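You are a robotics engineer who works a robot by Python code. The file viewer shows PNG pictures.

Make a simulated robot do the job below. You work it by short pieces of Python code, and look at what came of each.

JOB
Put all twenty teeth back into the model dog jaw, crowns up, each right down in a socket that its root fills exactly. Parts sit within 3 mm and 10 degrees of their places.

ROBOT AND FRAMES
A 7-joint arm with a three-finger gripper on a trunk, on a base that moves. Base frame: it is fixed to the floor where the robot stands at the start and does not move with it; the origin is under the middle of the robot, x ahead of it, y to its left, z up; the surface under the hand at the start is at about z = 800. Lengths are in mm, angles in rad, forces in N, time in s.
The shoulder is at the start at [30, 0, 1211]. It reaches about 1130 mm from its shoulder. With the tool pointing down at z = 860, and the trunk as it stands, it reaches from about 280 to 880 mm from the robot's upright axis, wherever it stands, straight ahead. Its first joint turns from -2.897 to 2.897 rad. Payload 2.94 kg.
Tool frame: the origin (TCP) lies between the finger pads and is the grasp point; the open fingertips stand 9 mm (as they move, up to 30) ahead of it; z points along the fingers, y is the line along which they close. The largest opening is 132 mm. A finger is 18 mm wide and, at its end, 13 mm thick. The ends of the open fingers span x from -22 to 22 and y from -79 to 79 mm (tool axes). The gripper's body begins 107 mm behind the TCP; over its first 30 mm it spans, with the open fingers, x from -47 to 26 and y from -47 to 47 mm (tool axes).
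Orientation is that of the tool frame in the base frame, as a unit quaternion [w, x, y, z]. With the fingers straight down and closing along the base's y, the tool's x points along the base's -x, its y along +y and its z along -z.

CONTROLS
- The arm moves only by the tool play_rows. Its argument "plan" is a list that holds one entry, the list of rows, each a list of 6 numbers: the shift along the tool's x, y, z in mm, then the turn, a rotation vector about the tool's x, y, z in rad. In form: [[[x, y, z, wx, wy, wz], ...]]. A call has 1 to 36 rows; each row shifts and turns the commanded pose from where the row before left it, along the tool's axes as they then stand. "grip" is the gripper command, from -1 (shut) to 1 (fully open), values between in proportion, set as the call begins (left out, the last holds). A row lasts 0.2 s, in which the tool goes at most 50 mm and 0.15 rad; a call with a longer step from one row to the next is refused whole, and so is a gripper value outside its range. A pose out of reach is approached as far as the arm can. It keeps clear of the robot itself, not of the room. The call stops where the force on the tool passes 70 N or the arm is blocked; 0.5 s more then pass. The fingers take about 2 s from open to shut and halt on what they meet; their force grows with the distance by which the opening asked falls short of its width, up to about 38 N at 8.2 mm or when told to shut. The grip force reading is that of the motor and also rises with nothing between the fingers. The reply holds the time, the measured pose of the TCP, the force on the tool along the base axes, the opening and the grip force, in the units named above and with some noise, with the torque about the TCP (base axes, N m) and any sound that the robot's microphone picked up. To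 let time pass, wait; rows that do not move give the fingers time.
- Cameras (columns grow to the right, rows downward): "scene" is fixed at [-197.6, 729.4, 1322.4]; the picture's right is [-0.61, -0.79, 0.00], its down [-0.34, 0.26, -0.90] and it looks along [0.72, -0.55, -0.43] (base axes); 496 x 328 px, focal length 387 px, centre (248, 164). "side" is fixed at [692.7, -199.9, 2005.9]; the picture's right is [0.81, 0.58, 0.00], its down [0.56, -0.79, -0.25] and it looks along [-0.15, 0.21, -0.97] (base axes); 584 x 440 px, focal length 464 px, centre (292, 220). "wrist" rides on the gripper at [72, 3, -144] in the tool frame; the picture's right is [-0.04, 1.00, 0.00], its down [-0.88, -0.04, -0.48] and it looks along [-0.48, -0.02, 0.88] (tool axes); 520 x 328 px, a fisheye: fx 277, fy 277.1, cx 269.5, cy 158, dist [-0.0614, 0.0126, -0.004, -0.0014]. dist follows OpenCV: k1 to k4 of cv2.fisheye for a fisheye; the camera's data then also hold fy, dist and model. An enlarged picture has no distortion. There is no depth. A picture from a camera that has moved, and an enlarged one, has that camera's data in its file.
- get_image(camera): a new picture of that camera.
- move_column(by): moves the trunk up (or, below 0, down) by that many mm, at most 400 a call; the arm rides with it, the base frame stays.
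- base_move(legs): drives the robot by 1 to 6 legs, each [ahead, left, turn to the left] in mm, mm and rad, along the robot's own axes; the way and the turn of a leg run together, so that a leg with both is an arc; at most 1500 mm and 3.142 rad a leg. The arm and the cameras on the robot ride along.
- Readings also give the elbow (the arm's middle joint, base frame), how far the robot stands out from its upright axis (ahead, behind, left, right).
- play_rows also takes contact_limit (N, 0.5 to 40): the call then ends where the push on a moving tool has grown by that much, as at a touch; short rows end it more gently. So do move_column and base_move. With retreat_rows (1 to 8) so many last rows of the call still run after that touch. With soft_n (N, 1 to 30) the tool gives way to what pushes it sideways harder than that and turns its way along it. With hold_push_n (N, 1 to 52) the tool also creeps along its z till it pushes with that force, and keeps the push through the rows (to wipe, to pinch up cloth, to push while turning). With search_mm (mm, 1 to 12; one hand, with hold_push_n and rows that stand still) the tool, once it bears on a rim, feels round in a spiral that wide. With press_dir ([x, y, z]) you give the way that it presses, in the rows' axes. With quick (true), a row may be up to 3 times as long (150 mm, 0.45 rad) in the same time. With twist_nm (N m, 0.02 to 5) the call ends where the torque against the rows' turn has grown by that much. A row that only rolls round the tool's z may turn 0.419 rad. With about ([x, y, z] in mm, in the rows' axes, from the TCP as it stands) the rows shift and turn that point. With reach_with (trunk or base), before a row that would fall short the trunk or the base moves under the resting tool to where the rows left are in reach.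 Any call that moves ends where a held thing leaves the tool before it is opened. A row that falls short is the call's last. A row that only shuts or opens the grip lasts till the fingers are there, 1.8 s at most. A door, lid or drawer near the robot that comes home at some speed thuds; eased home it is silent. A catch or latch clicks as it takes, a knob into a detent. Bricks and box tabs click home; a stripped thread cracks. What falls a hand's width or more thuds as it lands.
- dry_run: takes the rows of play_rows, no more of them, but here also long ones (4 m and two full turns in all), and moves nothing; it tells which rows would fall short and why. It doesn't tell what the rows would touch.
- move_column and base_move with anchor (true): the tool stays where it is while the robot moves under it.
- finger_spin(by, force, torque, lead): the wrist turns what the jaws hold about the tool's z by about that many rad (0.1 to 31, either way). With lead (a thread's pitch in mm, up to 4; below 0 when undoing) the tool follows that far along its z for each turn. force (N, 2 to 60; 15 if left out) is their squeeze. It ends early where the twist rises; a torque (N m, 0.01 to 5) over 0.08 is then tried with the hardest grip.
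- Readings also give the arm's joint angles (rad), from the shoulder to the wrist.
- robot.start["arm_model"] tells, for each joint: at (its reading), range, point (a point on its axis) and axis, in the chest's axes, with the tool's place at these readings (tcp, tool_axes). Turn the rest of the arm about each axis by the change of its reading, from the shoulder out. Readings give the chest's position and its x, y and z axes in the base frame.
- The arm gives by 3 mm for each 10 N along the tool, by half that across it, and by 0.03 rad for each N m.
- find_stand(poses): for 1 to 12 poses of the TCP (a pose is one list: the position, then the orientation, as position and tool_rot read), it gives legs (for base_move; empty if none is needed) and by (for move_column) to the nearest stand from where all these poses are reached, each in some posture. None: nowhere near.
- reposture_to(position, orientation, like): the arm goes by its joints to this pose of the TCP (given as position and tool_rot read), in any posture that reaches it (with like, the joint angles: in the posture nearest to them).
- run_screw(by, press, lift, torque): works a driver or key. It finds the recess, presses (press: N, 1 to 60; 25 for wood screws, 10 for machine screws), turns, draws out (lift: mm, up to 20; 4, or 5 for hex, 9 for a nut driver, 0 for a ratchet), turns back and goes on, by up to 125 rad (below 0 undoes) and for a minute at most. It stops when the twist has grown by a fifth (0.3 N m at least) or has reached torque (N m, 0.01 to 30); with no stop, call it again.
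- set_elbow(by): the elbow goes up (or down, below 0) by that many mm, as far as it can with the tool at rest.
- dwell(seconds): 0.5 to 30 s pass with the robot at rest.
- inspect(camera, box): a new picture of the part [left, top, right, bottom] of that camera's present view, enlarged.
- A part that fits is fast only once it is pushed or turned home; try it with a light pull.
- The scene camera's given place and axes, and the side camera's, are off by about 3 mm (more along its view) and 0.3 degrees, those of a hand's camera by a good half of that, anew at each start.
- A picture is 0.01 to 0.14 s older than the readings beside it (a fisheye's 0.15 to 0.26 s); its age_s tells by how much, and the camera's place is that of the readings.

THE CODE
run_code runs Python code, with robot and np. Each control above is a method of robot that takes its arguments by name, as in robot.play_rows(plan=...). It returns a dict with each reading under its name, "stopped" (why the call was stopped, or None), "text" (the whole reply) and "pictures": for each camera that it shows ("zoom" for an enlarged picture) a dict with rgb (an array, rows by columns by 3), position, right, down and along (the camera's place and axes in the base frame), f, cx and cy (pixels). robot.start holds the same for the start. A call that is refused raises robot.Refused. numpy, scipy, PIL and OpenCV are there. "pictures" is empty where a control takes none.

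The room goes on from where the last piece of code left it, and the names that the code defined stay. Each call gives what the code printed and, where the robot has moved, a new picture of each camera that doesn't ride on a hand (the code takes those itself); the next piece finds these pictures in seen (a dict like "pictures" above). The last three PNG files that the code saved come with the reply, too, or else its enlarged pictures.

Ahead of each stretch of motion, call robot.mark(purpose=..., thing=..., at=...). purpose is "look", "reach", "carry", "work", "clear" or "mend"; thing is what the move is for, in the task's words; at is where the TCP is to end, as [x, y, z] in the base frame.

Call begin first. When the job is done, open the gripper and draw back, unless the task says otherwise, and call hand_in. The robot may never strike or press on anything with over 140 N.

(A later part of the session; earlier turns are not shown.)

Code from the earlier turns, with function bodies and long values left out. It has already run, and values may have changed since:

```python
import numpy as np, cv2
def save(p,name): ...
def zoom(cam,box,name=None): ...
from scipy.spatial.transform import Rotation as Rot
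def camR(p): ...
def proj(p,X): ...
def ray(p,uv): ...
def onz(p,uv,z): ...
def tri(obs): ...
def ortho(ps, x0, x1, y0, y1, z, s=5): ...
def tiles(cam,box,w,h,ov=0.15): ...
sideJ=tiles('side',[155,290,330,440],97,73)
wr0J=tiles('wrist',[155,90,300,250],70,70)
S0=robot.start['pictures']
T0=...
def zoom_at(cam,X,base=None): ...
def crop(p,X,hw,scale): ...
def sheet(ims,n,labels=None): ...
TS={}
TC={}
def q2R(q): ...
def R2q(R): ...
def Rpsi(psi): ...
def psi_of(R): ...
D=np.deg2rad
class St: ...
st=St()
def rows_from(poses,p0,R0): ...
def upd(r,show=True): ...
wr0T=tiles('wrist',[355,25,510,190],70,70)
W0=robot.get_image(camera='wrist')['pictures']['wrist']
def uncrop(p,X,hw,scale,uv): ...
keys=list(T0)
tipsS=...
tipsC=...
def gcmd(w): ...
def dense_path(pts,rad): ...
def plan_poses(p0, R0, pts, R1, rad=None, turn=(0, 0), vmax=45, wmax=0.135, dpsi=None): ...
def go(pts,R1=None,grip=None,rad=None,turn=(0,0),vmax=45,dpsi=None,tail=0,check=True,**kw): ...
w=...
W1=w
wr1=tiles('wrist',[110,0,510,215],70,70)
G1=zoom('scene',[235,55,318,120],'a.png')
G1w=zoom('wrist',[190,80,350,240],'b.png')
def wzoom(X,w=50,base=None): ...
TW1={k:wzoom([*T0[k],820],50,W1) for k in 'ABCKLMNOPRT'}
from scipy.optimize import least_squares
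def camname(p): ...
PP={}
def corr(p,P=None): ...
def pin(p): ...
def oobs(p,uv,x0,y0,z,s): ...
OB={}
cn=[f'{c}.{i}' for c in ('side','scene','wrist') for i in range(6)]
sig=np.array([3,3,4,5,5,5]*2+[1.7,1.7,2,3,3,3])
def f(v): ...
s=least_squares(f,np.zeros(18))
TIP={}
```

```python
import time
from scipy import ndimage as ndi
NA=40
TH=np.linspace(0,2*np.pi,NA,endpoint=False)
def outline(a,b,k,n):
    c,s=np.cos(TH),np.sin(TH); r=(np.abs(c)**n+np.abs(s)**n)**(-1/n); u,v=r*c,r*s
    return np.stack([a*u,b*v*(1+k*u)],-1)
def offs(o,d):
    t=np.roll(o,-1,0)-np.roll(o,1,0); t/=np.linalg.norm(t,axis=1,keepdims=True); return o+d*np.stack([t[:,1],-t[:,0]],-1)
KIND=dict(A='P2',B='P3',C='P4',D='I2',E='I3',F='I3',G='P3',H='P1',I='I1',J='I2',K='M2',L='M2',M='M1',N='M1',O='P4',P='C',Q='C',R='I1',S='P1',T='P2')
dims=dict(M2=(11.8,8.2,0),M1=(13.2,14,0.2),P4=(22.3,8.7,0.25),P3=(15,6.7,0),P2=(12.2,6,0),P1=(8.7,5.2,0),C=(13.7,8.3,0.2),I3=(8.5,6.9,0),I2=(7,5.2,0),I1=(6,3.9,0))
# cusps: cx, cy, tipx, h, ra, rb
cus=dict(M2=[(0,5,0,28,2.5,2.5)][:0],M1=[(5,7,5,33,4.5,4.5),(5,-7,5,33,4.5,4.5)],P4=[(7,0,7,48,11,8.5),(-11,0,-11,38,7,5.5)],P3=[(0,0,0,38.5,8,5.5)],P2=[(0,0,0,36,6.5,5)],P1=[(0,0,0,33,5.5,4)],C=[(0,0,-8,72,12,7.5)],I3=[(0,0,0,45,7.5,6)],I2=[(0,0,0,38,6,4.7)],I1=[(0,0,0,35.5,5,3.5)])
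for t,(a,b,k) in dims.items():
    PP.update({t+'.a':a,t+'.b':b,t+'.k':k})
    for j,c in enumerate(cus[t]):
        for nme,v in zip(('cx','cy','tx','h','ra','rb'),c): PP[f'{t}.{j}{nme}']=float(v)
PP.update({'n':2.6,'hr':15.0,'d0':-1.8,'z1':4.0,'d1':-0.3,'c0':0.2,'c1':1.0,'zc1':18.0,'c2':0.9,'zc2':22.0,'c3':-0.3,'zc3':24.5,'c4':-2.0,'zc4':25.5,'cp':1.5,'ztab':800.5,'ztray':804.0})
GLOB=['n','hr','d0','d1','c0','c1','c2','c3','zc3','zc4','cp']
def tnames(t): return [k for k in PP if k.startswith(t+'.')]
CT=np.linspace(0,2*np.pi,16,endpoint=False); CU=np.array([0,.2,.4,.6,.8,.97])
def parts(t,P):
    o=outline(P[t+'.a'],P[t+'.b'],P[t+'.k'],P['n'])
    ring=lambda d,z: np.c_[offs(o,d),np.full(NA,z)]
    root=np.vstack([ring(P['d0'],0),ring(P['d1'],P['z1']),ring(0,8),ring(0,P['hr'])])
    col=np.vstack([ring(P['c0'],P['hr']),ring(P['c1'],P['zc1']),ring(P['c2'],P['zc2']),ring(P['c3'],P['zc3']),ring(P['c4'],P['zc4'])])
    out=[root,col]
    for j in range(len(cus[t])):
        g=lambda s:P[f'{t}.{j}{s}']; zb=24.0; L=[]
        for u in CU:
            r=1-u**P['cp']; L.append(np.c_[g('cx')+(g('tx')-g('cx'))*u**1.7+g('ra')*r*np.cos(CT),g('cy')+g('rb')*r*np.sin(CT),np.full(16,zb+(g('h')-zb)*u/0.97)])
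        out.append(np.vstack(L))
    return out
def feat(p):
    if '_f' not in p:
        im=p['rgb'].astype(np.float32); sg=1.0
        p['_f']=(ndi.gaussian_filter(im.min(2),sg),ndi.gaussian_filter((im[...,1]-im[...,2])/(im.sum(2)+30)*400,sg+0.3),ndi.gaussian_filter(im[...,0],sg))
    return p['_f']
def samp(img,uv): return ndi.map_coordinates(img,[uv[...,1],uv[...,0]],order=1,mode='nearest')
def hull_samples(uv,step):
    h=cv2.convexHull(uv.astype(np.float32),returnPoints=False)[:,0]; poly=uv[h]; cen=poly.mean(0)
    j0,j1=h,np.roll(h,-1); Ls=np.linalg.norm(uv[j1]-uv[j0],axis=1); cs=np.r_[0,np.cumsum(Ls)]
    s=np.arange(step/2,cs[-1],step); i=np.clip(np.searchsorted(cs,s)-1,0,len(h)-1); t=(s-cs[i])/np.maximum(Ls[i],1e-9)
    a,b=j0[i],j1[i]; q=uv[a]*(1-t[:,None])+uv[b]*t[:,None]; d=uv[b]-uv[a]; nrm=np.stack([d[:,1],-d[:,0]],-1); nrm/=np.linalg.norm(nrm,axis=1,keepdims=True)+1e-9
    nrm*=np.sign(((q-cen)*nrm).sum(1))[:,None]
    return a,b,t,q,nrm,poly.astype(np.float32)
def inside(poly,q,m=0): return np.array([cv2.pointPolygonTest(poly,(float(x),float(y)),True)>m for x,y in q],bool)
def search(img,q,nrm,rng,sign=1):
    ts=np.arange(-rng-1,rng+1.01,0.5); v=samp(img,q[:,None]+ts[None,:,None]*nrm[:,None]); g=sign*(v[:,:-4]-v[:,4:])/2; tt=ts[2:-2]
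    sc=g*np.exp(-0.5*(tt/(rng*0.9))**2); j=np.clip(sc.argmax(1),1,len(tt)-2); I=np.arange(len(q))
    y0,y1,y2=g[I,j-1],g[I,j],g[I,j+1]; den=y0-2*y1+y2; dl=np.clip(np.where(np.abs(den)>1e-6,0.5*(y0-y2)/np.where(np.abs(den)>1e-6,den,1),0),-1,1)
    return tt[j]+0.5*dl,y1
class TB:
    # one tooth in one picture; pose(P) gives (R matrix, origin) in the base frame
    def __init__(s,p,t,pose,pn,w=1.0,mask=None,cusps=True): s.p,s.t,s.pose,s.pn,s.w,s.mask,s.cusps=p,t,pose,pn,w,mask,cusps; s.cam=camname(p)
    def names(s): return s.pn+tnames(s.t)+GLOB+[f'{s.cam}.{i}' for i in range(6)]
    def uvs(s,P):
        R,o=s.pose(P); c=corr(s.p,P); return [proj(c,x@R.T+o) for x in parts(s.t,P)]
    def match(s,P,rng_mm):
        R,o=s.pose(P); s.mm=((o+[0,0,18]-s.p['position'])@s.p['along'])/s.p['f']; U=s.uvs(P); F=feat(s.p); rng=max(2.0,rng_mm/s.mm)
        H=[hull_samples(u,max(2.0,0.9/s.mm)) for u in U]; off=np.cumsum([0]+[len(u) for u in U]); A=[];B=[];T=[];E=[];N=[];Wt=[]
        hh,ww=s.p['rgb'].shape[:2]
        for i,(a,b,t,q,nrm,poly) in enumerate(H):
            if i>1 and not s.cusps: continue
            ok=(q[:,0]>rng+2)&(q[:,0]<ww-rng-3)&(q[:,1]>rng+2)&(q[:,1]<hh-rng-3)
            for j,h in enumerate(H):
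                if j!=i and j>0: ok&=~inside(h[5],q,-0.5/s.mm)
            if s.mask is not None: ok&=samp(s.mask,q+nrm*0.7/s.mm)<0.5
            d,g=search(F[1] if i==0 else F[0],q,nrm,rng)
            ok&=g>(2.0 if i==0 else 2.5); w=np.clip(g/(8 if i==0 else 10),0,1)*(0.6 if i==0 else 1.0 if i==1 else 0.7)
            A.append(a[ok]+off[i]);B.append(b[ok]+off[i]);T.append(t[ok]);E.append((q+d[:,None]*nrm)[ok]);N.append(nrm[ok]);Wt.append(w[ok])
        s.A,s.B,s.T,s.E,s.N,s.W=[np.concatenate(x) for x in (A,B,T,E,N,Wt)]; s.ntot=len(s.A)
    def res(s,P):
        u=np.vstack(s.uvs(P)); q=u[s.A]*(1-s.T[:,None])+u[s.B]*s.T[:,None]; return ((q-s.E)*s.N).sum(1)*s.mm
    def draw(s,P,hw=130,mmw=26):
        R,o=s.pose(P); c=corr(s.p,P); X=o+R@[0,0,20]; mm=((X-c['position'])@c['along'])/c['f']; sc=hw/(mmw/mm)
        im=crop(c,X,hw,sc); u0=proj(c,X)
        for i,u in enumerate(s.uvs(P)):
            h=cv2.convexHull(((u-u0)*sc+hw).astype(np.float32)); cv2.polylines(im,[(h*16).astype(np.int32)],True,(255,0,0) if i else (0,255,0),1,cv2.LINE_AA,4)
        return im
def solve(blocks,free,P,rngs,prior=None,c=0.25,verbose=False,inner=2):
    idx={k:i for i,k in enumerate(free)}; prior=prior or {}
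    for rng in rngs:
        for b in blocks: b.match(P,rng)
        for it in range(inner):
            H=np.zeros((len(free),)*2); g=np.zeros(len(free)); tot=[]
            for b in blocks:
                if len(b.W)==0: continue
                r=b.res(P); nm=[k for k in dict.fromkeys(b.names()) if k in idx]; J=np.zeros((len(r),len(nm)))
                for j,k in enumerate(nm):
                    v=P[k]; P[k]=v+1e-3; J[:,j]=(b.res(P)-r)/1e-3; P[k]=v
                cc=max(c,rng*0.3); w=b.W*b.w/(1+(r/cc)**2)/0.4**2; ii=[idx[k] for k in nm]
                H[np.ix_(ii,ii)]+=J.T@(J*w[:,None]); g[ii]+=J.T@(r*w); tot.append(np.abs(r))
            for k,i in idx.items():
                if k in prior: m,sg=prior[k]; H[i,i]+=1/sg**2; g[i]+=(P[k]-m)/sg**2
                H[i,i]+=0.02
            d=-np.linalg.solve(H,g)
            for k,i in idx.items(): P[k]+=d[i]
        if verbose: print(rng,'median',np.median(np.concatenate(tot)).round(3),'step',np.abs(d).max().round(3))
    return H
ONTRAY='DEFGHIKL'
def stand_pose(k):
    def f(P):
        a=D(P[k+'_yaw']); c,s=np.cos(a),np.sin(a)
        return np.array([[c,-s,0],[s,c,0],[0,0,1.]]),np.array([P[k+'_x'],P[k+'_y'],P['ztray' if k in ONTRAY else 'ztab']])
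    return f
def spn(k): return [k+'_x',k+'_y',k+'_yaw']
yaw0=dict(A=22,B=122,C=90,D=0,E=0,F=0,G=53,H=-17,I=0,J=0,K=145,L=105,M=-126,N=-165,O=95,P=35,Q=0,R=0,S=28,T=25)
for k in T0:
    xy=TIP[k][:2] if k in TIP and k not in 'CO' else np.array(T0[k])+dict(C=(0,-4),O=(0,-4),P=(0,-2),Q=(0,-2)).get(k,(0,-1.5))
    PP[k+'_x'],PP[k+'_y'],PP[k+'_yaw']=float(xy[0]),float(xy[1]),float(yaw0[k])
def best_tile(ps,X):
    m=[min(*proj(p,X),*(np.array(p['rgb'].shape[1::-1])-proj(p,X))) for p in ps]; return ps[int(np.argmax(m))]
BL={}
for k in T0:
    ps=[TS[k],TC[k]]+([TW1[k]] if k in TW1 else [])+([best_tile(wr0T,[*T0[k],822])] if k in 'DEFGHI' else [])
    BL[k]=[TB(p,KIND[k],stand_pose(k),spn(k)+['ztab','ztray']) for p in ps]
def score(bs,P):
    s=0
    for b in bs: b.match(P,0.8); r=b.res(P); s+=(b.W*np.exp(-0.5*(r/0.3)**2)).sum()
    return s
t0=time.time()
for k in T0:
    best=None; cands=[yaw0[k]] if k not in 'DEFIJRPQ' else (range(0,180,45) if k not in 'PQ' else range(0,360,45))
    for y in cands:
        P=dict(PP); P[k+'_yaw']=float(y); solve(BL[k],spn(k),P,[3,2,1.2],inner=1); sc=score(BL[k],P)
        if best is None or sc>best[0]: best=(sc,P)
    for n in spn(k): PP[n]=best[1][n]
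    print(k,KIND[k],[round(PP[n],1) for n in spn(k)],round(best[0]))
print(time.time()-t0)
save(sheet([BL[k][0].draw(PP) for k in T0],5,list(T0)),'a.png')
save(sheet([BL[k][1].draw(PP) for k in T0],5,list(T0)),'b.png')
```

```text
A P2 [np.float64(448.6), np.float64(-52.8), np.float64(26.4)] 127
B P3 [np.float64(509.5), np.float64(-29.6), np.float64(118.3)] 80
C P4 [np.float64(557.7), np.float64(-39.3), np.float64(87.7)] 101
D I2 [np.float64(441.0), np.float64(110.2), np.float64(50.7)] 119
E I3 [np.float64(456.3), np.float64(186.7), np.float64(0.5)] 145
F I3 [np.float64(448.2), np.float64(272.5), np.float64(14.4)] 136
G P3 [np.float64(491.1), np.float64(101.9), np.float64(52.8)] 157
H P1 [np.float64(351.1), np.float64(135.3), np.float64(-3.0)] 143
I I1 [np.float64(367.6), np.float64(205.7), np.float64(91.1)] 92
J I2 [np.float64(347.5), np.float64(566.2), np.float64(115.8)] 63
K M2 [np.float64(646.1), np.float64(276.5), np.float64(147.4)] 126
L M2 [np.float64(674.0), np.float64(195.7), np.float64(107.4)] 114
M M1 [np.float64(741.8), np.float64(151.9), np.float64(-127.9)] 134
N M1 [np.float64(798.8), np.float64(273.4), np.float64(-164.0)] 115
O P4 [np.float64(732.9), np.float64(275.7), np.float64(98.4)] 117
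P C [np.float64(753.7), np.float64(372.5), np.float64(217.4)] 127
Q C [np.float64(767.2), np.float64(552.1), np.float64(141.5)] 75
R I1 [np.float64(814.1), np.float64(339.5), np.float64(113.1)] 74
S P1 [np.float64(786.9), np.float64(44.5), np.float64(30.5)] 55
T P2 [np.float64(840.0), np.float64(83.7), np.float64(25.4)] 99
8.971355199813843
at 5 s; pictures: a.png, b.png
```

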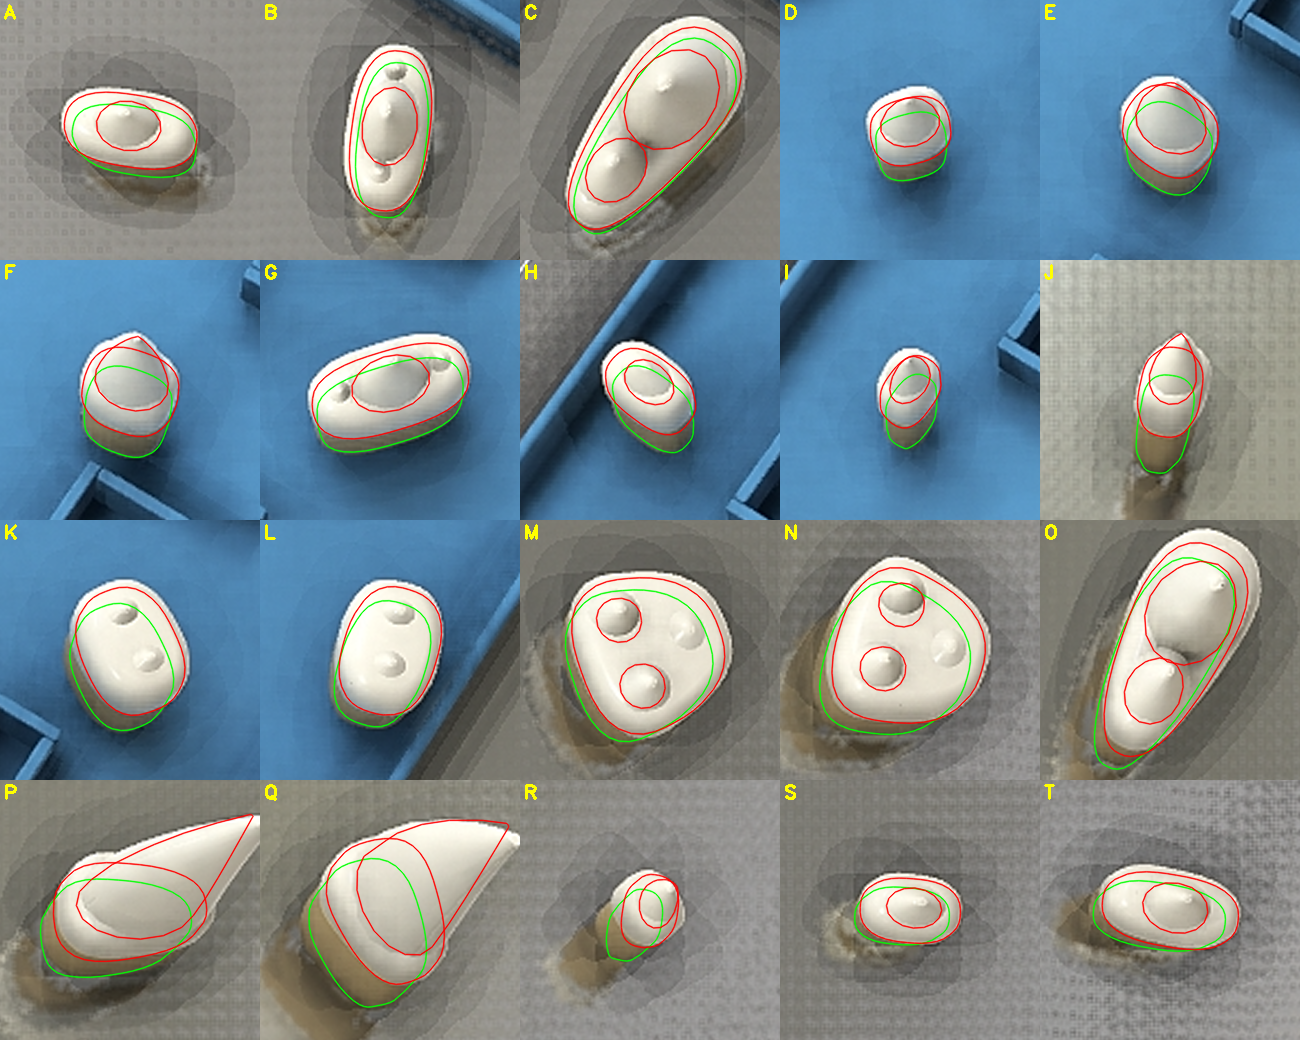

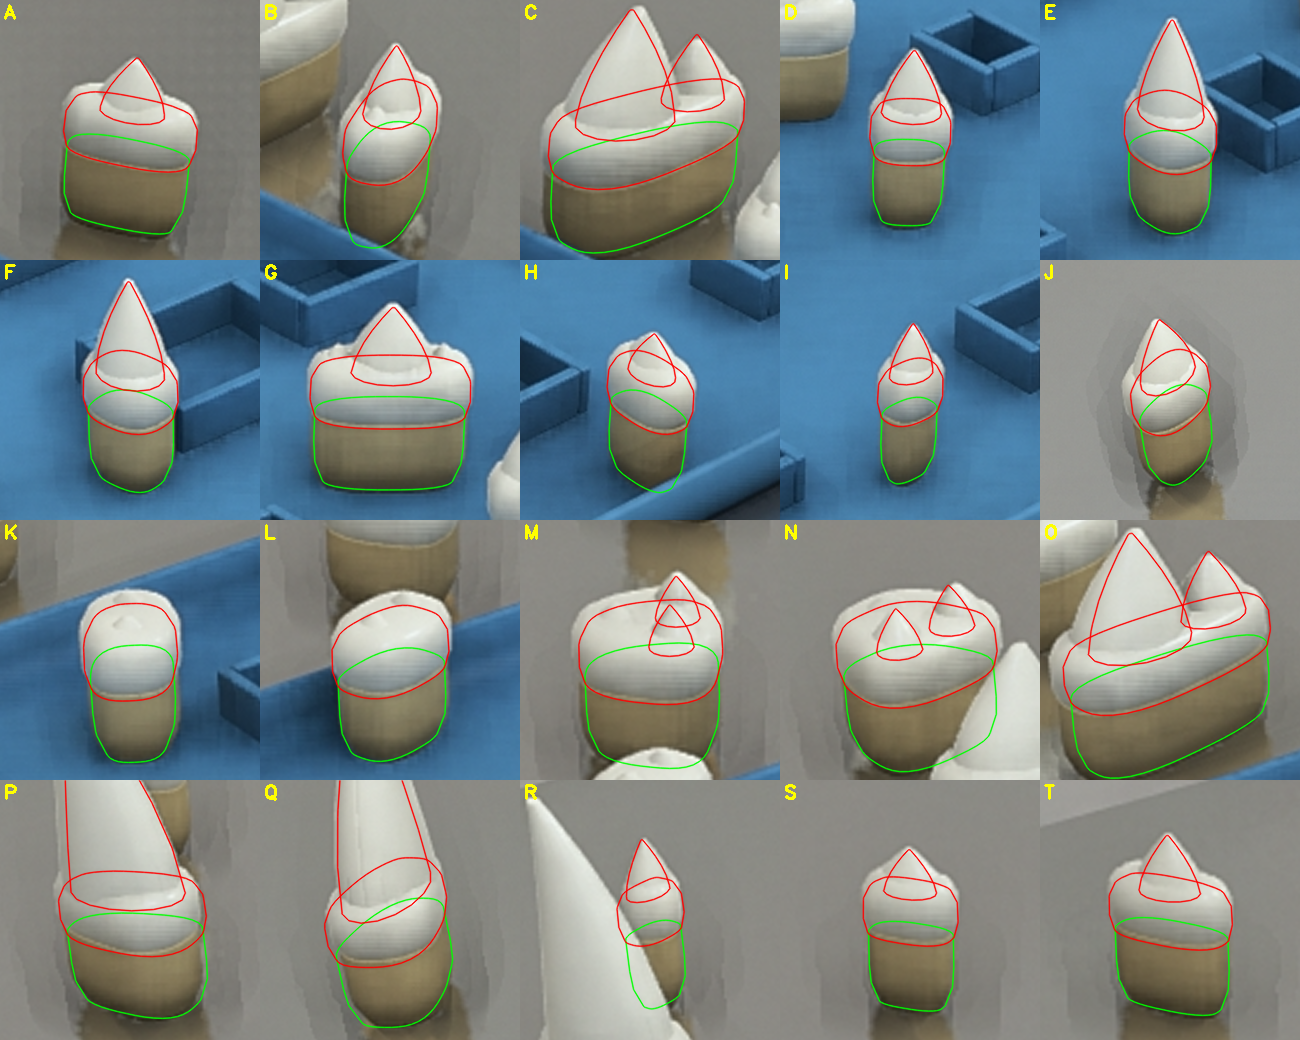

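```python
class PB:
    def __init__(s,ob): s.ob=ob; s.w=1.0; s.W=np.ones(3*len(ob))
    def names(s): return cn
    def match(s,P,r): pass
    def res(s,P):
        ob=[(corr(p,P),uv) for p,uv in s.ob]; X,_=tri(ob); return np.concatenate([np.cross(X-p['position'],ray(p,uv)) for p,uv in ob])
PBs=[PB(OB[k]) for k in OB if k[0] in 'jh']
PP.update({'zc2':23.,'zc3':26.,'zc4':27.,'hr':15.,'zc1':18.5})
shape_free=[]
for t in dims:
    shape_free+=[t+'.a',t+'.b',t+'.k']
    for j in range(len(cus[t])):
        shape_free+=[f'{t}.{j}{s}' for s in (('h','ra','rb')+(('cx','tx') if t in('P4','C','M1') else ())+(('cy',) if t=='M1' else ()))]
PRI={k:(0.0,s) for k,s in zip(cn,sig)}
for k in shape_free+GLOB: PRI[k]=(PP[k],0.1 if k.endswith('.k') else 0.5 if k in('n','cp') else 2.0)
PRI['ztab']=(800.,2.)
allB=[b for k in T0 for b in BL[k]]
for b in allB: b.w=0.3
t0=time.time()
solve(allB+PBs,[n for k in T0 for n in spn(k)]+shape_free+GLOB+cn+['ztab','ztray'],PP,[2,1.5,1.2,1.0,0.8,0.8],PRI,verbose=True,inner=1)
print(time.time()-t0)
def rep():
    print({k:round(float(PP[k]),2) for k in GLOB+['ztab','ztray']})
    print(np.array([PP[k] for k in cn]).reshape(3,6).round(2))
    for t in dims: print(t,{k.split('.')[1]:round(float(PP[k]),2) for k in tnames(t)})
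rep()
for k in T0: print(k,KIND[k],[round(float(PP[n]),1) for n in spn(k)])
save(sheet([BL[k][0].draw(PP) for k in T0],5,list(T0)),'a.png')
save(sheet([BL[k][1].draw(PP) for k in T0],5,list(T0)),'b.png')
ks=[k for k in T0 if len(BL[k])>2]
save(sheet([BL[k][2].draw(PP) for k in ks],5,ks),'c.png')
```

```text
2 median 0.516 step 12.179
1.5 median 0.136 step 10.331
1.2 median 0.1 step 7.793
1.0 median 0.093 step 4.37
0.8 median 0.092 step 2.801
0.8 median 0.092 step 1.238
25.230586528778076
{'n': 2.56, 'hr': 14.79, 'd0': -1.62, 'd1': -0.14, 'c0': -0.03, 'c1': 1.12, 'c2': 1.13, 'c3': 0.01, 'zc3': 25.97, 'zc4': 27.5, 'cp': 1.67, 'ztab': 801.2, 'ztray': 805.09}
[[-0.65  3.8   3.8   0.04  0.19 -0.49]
 [ 0.39 -2.3   1.6   1.13  3.09  2.21]
 [-0.03  1.67  1.93  0.46 -2.43 -2.82]]
M2 {'a': 12.25, 'b': 8.95, 'k': 0.0}
M1 {'a': 13.95, 'b': 14.58, 'k': 0.26, '0cx': 5.44, '0cy': 8.08, '0tx': 6.2, '0h': 33.14, '0ra': 5.16, '0rb': 4.79, '1cx': 5.0, '1cy': -7.0, '1tx': 5.0, '1h': 33.0, '1ra': 4.5, '1rb': 4.5}
P4 {'a': 22.92, 'b': 9.7, 'k': 0.27, '0cx': 7.33, '0cy': 0.0, '0tx': 3.86, '0h': 48.25, '0ra': 13.05, '0rb': 9.97, '1cx': -13.14, '1cy': 0.0, '1tx': -12.27, '1h': 37.24, '1ra': 7.96, '1rb': 5.33}
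P3 {'a': 15.43, 'b': 7.38, 'k': 0.0, '0cx': 0.0, '0cy': 0.0, '0tx': 0.0, '0h': 39.26, '0ra': 9.25, '0rb': 6.39}
P2 {'a': 12.36, 'b': 6.19, 'k': 0.0, '0cx': 0.0, '0cy': 0.0, '0tx': 0.0, '0h': 36.1, '0ra': 7.46, '0rb': 5.42}
P1 {'a': 8.69, 'b': 5.59, 'k': -0.01, '0cx': 0.0, '0cy': 0.0, '0tx': 0.0, '0h': 33.3, '0ra': 6.42, '0rb': 4.75}
C {'a': 13.91, 'b': 8.53, 'k': 0.25, '0cx': 1.55, '0cy': 0.0, '0tx': -8.94, '0h': 71.44, '0ra': 11.65, '0rb': 8.55}
I3 {'a': 8.56, 'b': 7.24, 'k': -0.01, '0cx': 0.0, '0cy': 0.0, '0tx': 0.0, '0h': 45.24, '0ra': 7.98, '0rb': 7.1}
I2 {'a': 7.17, 'b': 5.78, 'k': 0.01, '0cx': 0.0, '0cy': 0.0, '0tx': 0.0, '0h': 38.12, '0ra': 6.59, '0rb': 5.36}
I1 {'a': 5.97, 'b': 4.49, 'k': 0.02, '0cx': 0.0, '0cy': 0.0, '0tx': 0.0, '0h': 35.01, '0ra': 5.41, '0rb': 4.27}
A P2 [450.3, -53.8, 27.1]
B P3 [511.0, -30.7, 117.5]
C P4 [559.1, -39.5, 88.3]
D I2 [442.3, 108.9, 58.6]
E I3 [457.5, 185.3, -6.8]
F I3 [449.5, 270.9, 10.6]
G P3 [492.5, 100.7, 53.7]
H P1 [352.7, 133.8, -4.2]
I I1 [369.1, 204.1, 98.1]
J I2 [349.5, 564.7, 102.3]
K M2 [647.0, 274.8, 150.2]
L M2 [674.8, 194.0, 112.9]
M M1 [743.0, 151.0, -124.9]
N M1 [799.6, 271.9, -165.2]
O P4 [733.9, 275.9, 97.0]
P C [755.4, 371.6, 212.0]
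Q C [768.2, 549.5, 147.7]
R I1 [814.5, 337.6, 151.8]
S P1 [787.8, 43.3, 29.0]
T P2 [840.5, 82.6, 22.7]
at 5 s; pictures: a.png, b.png, c.png
```

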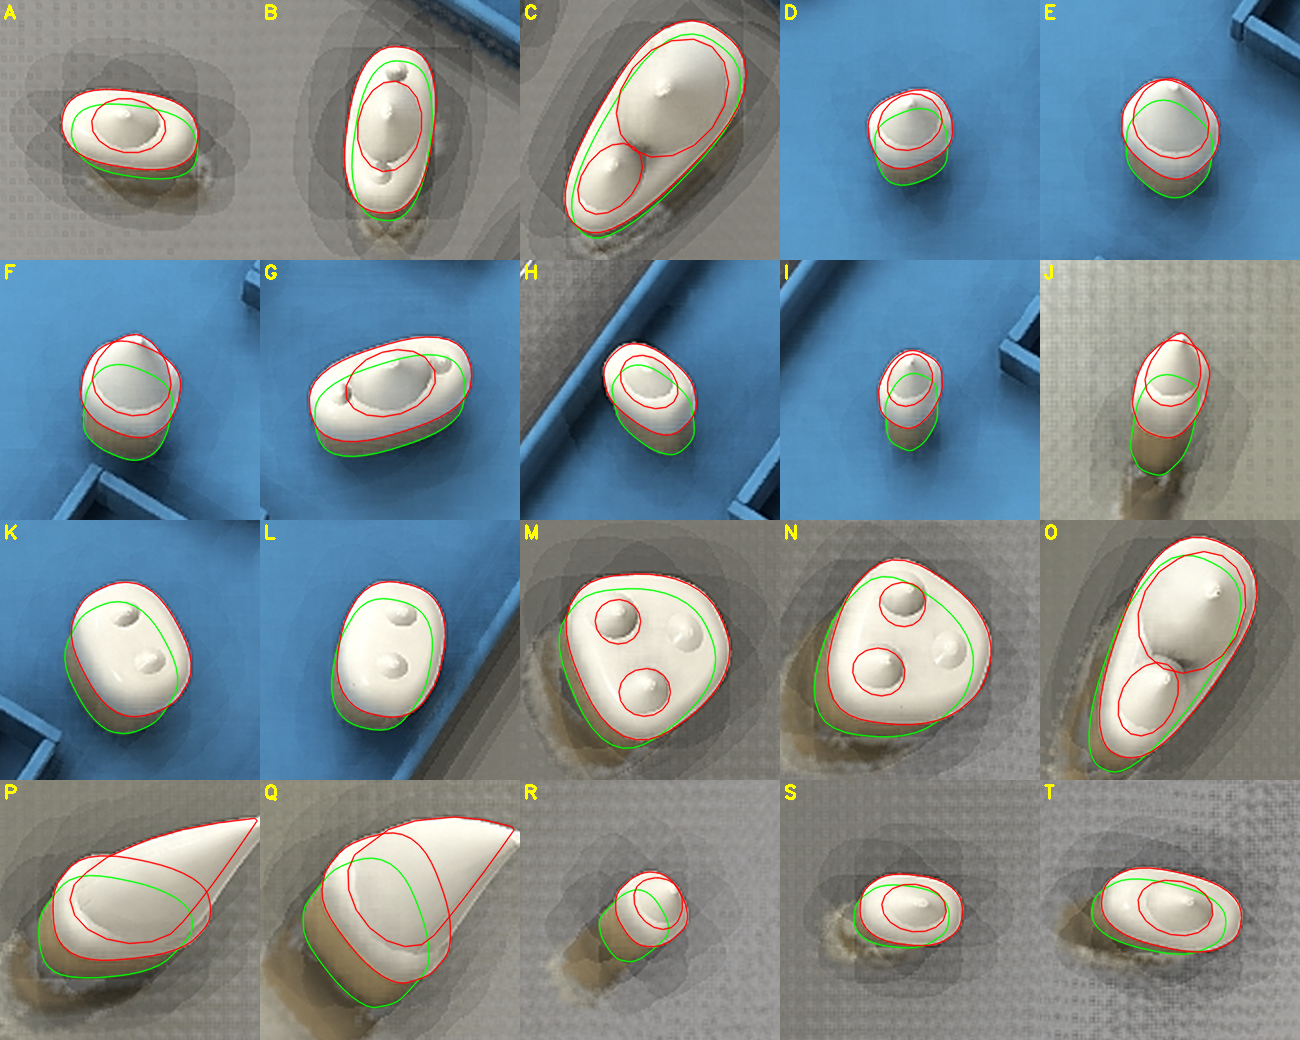

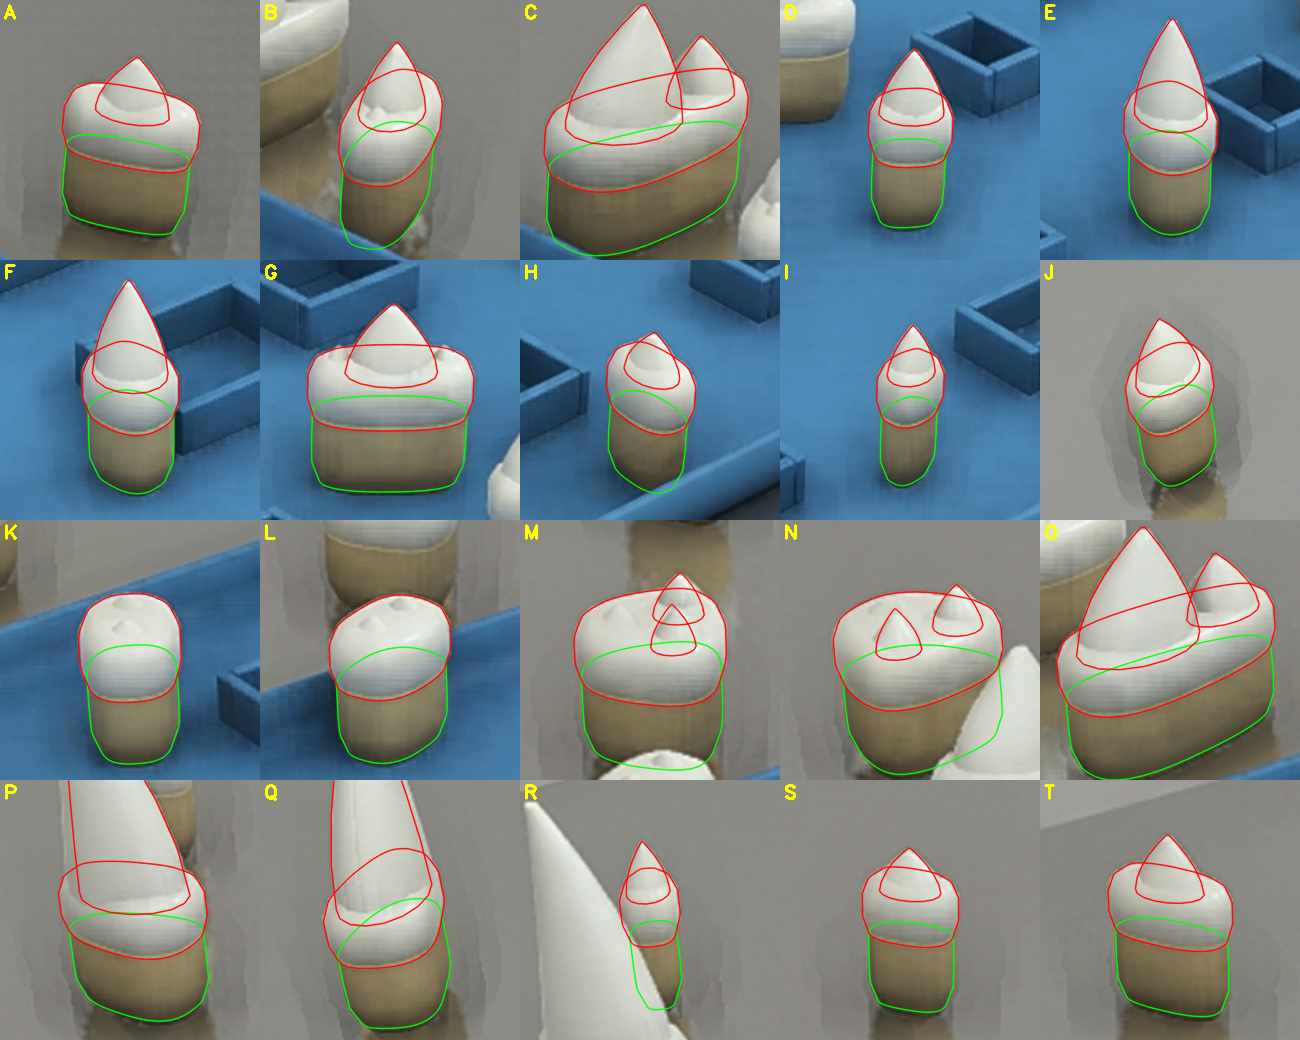

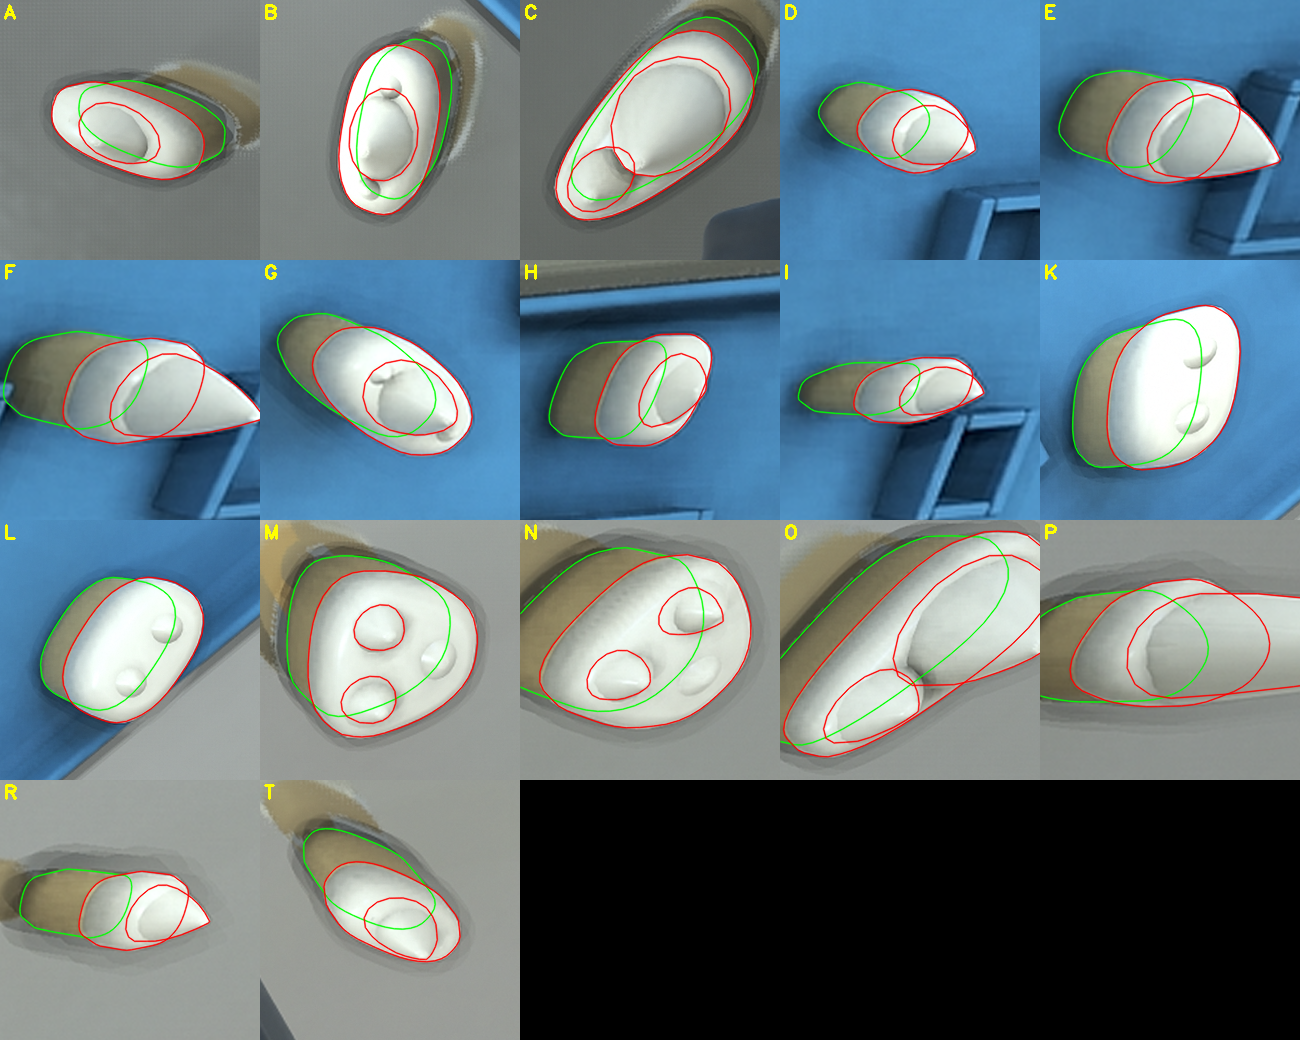

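```python
so={'M2r':((178,93),62),'M1r':((139,202),-28),'P4r':((143,364),5),'P3r':((163,520),0),'P2r':((165,642),-5),'P1r':((148,739),-10),'Cr':((137,851),0),'I3r':((162,968),-55),'I2r':((212,1023),-35),'I1r':((268,1050),-18),
'M2l':((761,205),97),'M1l':((756,322),2),'P4l':((694,475),-28),'P3l':((618,609),-25),'P2l':((574,722),-15),'P1l':((551,818),-8),'Cl':((519,928),-20),'I3l':((454,1025),35),'I2l':((386,1057),15),'I1l':((324,1062),-3)}
for k,(uv,y) in so.items():
    q,u=oobs(S0['side'],uv,480,-460,835,3.5); X=onz(corr(q),u,828); PP[k+'_x'],PP[k+'_y'],PP[k+'_yaw']=X[0],X[1],float(y)
PP.update({'zf':822.,'s0':0.3,'zm':832.,'s1':0.5,'zt':836.,'s2':2.0})
SG=['zf','s0','zm','s1','zt','s2']
def srings(k,P):
    t=k[:-1]; o=outline(P[t+'.a'],P[t+'.b'],P[t+'.k'],P['n']); a=D(P[k+'_yaw']); R=np.array([[np.cos(a),-np.sin(a)],[np.sin(a),np.cos(a)]])
    return [np.c_[offs(o,P[s])@R.T+[P[k+'_x'],P[k+'_y']],np.full(NA,P[z])] for z,s in (('zf','s0'),('zm','s1'),('zt','s2'))]
class SB(TB):
    def __init__(s,p,k,w=1.0,mask=None,extra=None): s.p,s.k,s.w,s.mask=p,k,w,mask; s.cam=camname(p)
    def names(s): return spn(s.k)+SG+[f'{s.cam}.{i}' for i in range(6)]+['dx','dy']
    def uvs(s,P): c=corr(s.p,P); return [proj(c,x+[P.get('dx',0),P.get('dy',0),0]) for x in srings(s.k,P)]
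    def match(s,P,rng_mm):
        o=np.array([P[s.k+'_x'],P[s.k+'_y'],830]); s.mm=((o-s.p['position'])@s.p['along'])/s.p['f']; U=s.uvs(P); F=feat(s.p); rng=max(2.0,rng_mm/s.mm)
        H=[hull_samples(u,max(2.0,0.9/s.mm)) for u in U]; off=np.cumsum([0]+[len(u) for u in U]); A=[];B=[];T=[];E=[];N=[];Wt=[]; hh,ww=s.p['rgb'].shape[:2]
        if '_l' not in s.p: s.p['_l']=np.log(F[2]+10)*100
        for i,(a,b,t,q,nrm,poly) in enumerate(H):
            ok=(q[:,0]>rng+2)&(q[:,0]<ww-rng-3)&(q[:,1]>rng+2)&(q[:,1]<hh-rng-3)
            for j,h in enumerate(H):
                if j!=i: ok&=inside(h[5],q,0)
            if s.mask is not None: ok&=samp(s.mask,q)<0.5
            d,g=search(F[2],q,nrm,rng,-1); e=q+d[:,None]*nrm
            ok&=(g>3)&(samp(F[2],e-nrm*3.5)<105); w=np.clip(g/10,0,1)
            A.append(a[ok]+off[i]);B.append(b[ok]+off[i]);T.append(t[ok]);E.append(e[ok]);N.append(nrm[ok]);Wt.append(w[ok])
        s.A,s.B,s.T,s.E,s.N,s.W=[np.concatenate(x) for x in (A,B,T,E,N,Wt)]
    def draw(s,P,hw=130,mmw=26):
        c=corr(s.p,P); X=np.array([P[s.k+'_x'],P[s.k+'_y'],830]); mm=((X-c['position'])@c['along'])/c['f']; sc=hw/(mmw/mm)
        im=crop(c,X,hw,sc); u0=proj(c,X)
        for u,col in zip(s.uvs(P),[(0,255,0),(0,255,255),(255,255,0)]):
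            cv2.polylines(im,[(((u-u0)*sc+hw)*16).astype(np.int32)],True,col,1,cv2.LINE_AA,4)
        return im
SBL={}
for k in so:
    X=[PP[k+'_x'],PP[k+'_y'],828]
    SBL[k]=[SB(best_tile(sideJ,X),k,0.3),SB(best_tile(wr0J,X),k,0.3)]
allS=[b for k in so for b in SBL[k]]
for k in SG: PRI[k]=(PP[k],3.0 if k[0]=='z' else 1.0)
solve(allS,[n for k in so for n in spn(k)]+SG,PP,[2.5,2,1.5,1.2,1,0.8,0.8],PRI,verbose=True,inner=1)
print({k:round(float(PP[k]),2) for k in SG})
for k in so: print(k,[round(float(PP[n]),1) for n in spn(k)])
save(sheet([SBL[k][0].draw(PP) for k in so],5,list(so)),'a.png')
save(sheet([SBL[k][1].draw(PP) for k in so],5,list(so)),'b.png')
```

```text
2.5 median 0.631 step 6.652
2 median 0.21 step 2.946
1.5 median 0.143 step 3.01
1.2 median 0.13 step 2.529
1 median 0.124 step 2.021
0.8 median 0.119 step 0.924
0.8 median 0.118 step 0.388
{'zf': 820.59, 's0': 1.03, 'zm': 835.38, 's1': 0.13, 'zt': 836.0, 's2': 2.0}
M2r [507.6, -410.2, 62.0]
M1r [537.9, -421.8, -15.9]
P4r [584.7, -422.3, 9.0]
P3r [629.8, -416.2, 5.9]
P2r [664.5, -416.0, -6.2]
P1r [692.3, -420.5, -13.3]
Cr [723.6, -423.7, -1.6]
I3r [757.7, -416.6, -56.9]
I2r [773.2, -402.0, -31.1]
I1r [780.8, -386.0, -15.6]
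M2l [539.6, -245.3, 97.0]
M1l [572.2, -245.9, -6.3]
P4l [615.8, -262.9, -31.1]
P3l [655.3, -285.4, -28.1]
P2l [687.3, -298.7, -16.1]
P1l [714.7, -305.0, -8.9]
Cl [745.0, -313.6, -21.5]
I3l [773.8, -333.1, 37.5]
I2l [782.7, -352.6, 11.7]
I1l [783.8, -370.2, -3.9]
at 5 s; pictures: a.png, b.png
```

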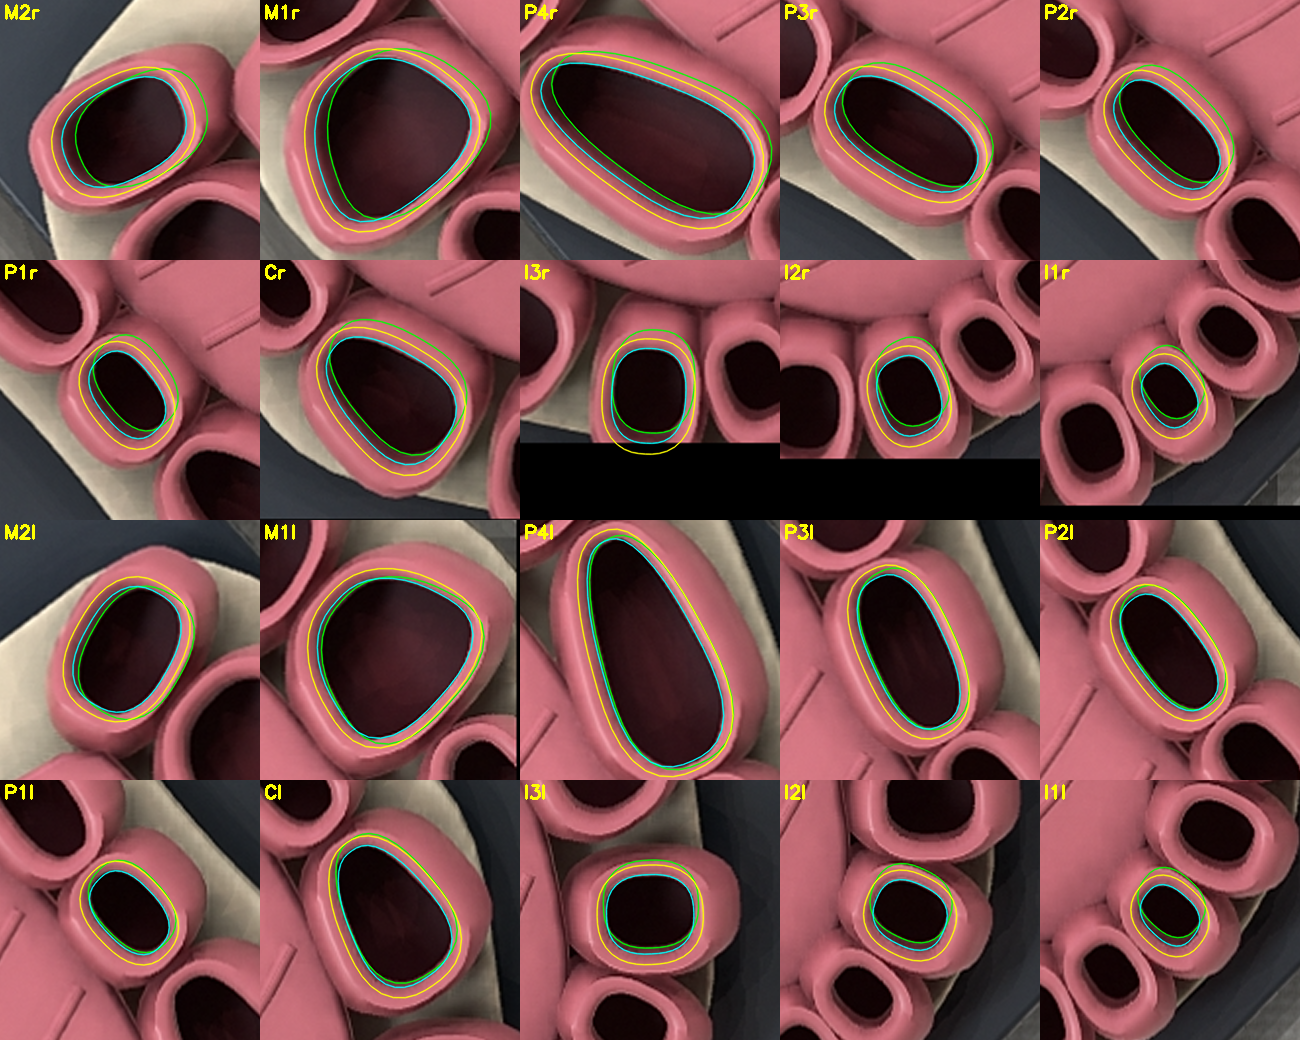

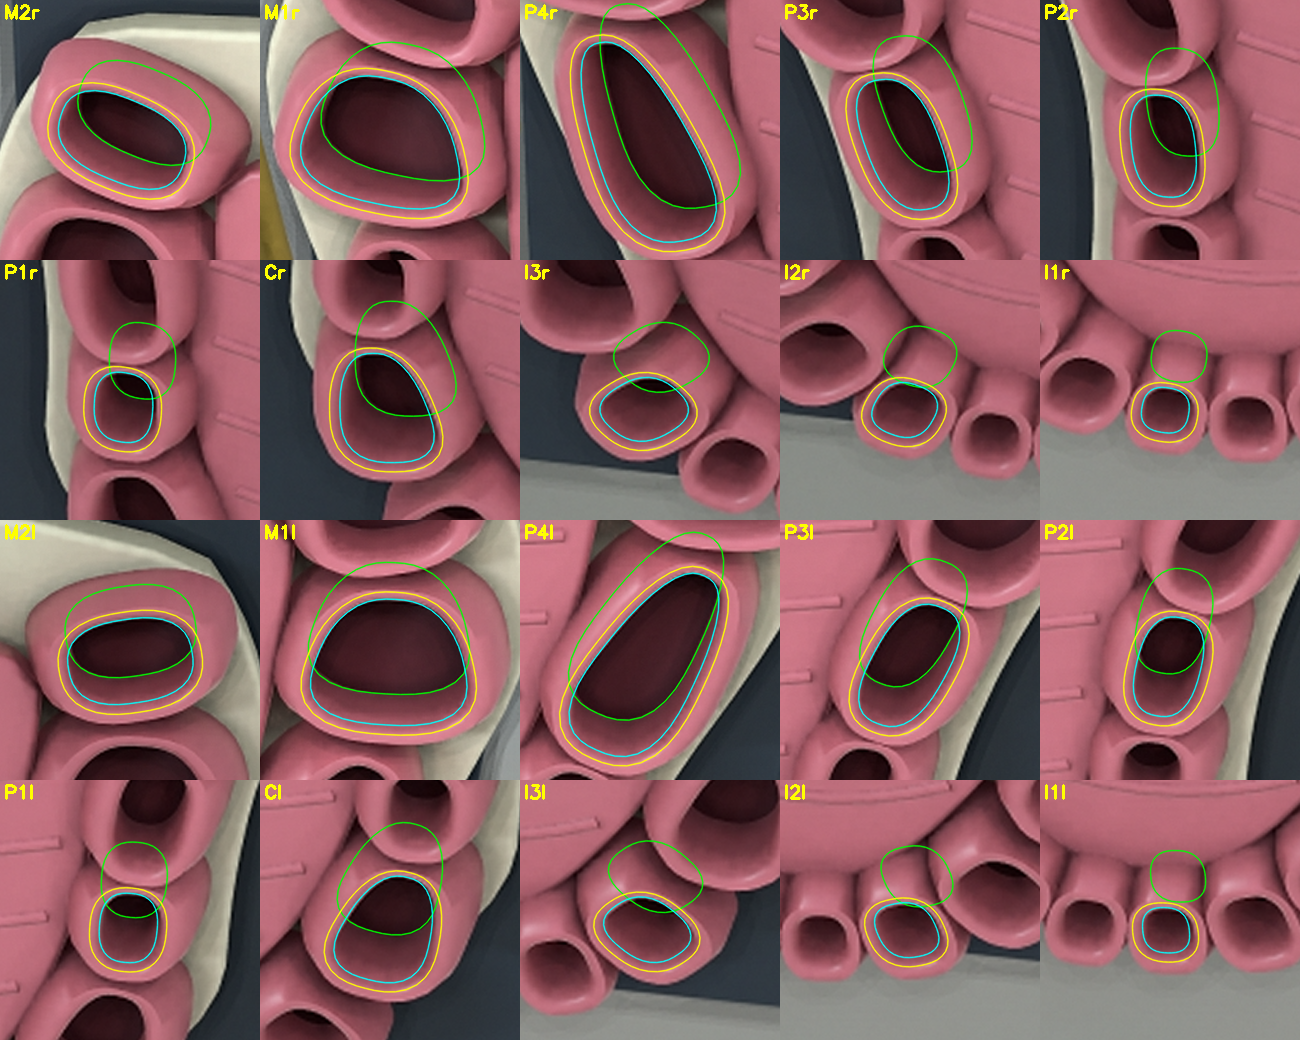

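```python
def to_tool(X): return st.R.inv().apply(np.asarray(X)-st.p)
def from_tool(x): return st.p+st.R.apply(x)
cw=corr(G1w); cs_=corr(G1)
print('cam in tool',to_tool(cw['position']).round(2))
im=cv2.resize(G1['rgb'],None,fx=3,fy=3,interpolation=cv2.INTER_CUBIC)
iw=cv2.resize(G1w['rgb'],None,fx=2.4,fy=2.4,interpolation=cv2.INTER_CUBIC)
def line3(im,c,A,B,sc,col):
    a,b=[(proj(c,from_tool(x))+0.5)*sc-0.5 for x in (A,B)]; cv2.line(im,tuple((a*16).astype(int)),tuple((b*16).astype(int)),col,1,cv2.LINE_AA,4)
def drawpads(im,c,sc,w,zt):
    for (x0,x1,y) in [(-9,9,-w/2),(4,22,w/2),(-22,-4,w/2)]:
        pts=[(x0,y,zt),(x1,y,zt),(x1,y,zt-25),(x0,y,zt-25)]
        for i in range(4): line3(im,c,pts[i],pts[(i+1)%4],sc,(255,0,0))
drawpads(im,cs_,3,41.6,28); drawpads(iw,cw,2.4,41.6,28)
save(im[500:984,400:1100],'a.png'); save(iw[:900],'b.png')
```

```text
cam in tool [  70.03    3.26 -141.88]
at 5 s; pictures: a.png, b.png
```

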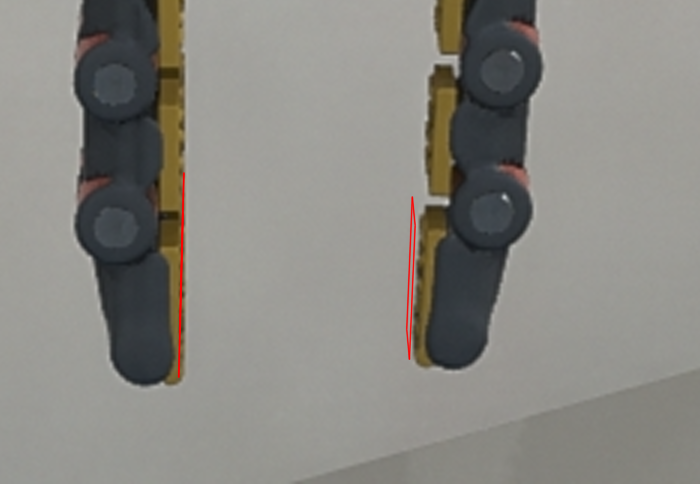

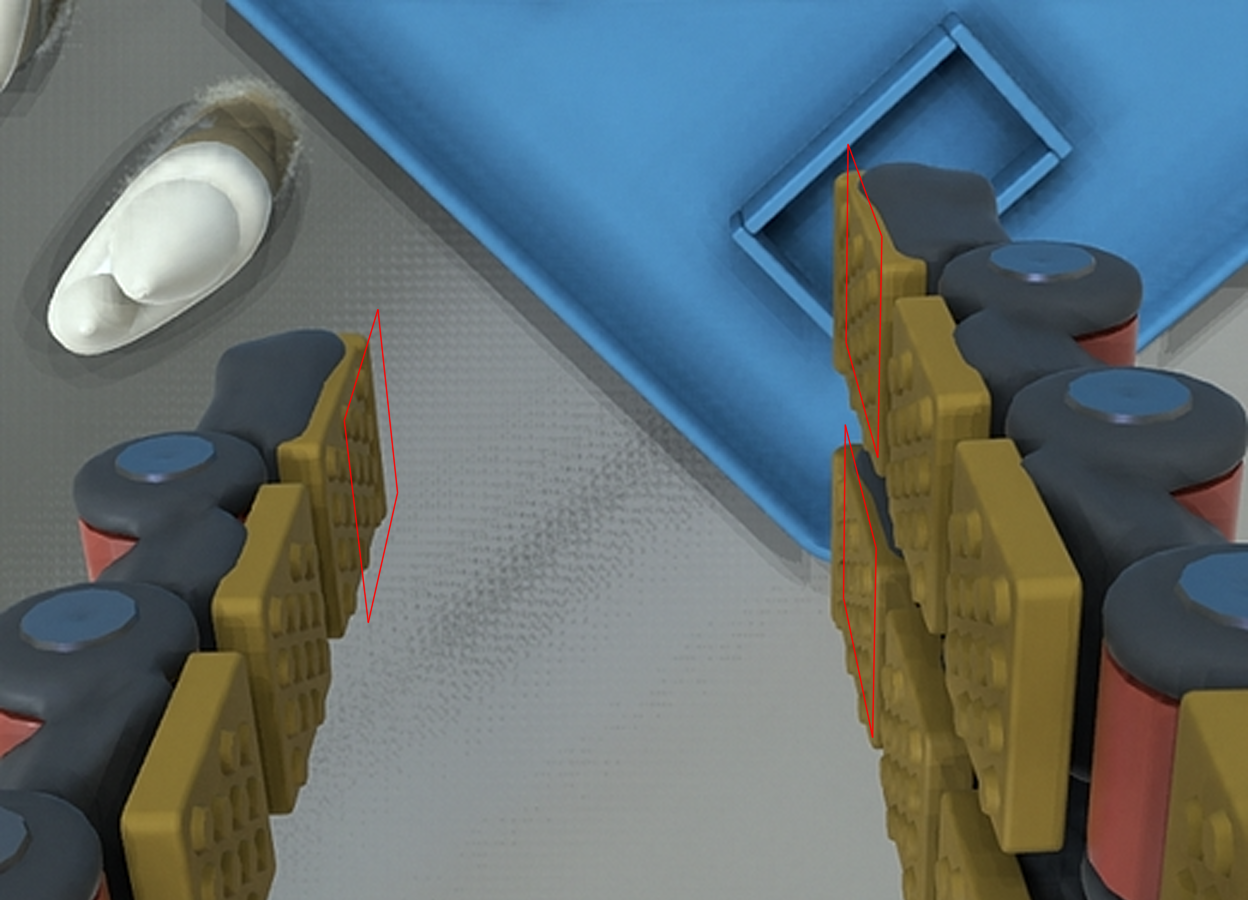

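```python
def sync(): st.cp=st.p.copy(); st.cR=st.R
sync()
r=go([(674.8,194,925),(674.8,194,890)],Rpsi(D(-67.1)),grip=32,rad=[(60,35)],turn=(0,20),tail=1)
W2=robot.get_image(camera='wrist')['pictures']['wrist']; save(W2,'a.png')
TW2={k:wzoom([PP[k+'_x'],PP[k+'_y'],822],75,W2) for k in 'KLMNO'}
G2w=zoom('wrist',[205,70,335,200],'b.png')
u,v=proj(S0['scene'],from_tool([0,0,20])); G2=zoom('scene',[int(u)-41,int(v)-27,int(u)+42,int(v)+28],'c.png')
```

```text
t 6.4 p [673.7 194.4 889.4] psi -67.16 z-axis [ 0.0006 -0.0028] F [1.1, -0.5, 0.6] open 31.6 gf 0.0 stop None
  rows 8 err [-1.1  0.4 -0.6] [-0.16 -0.03 -0.06]
at 6 s; pictures: scene, side, a.png, b.png, c.png
```

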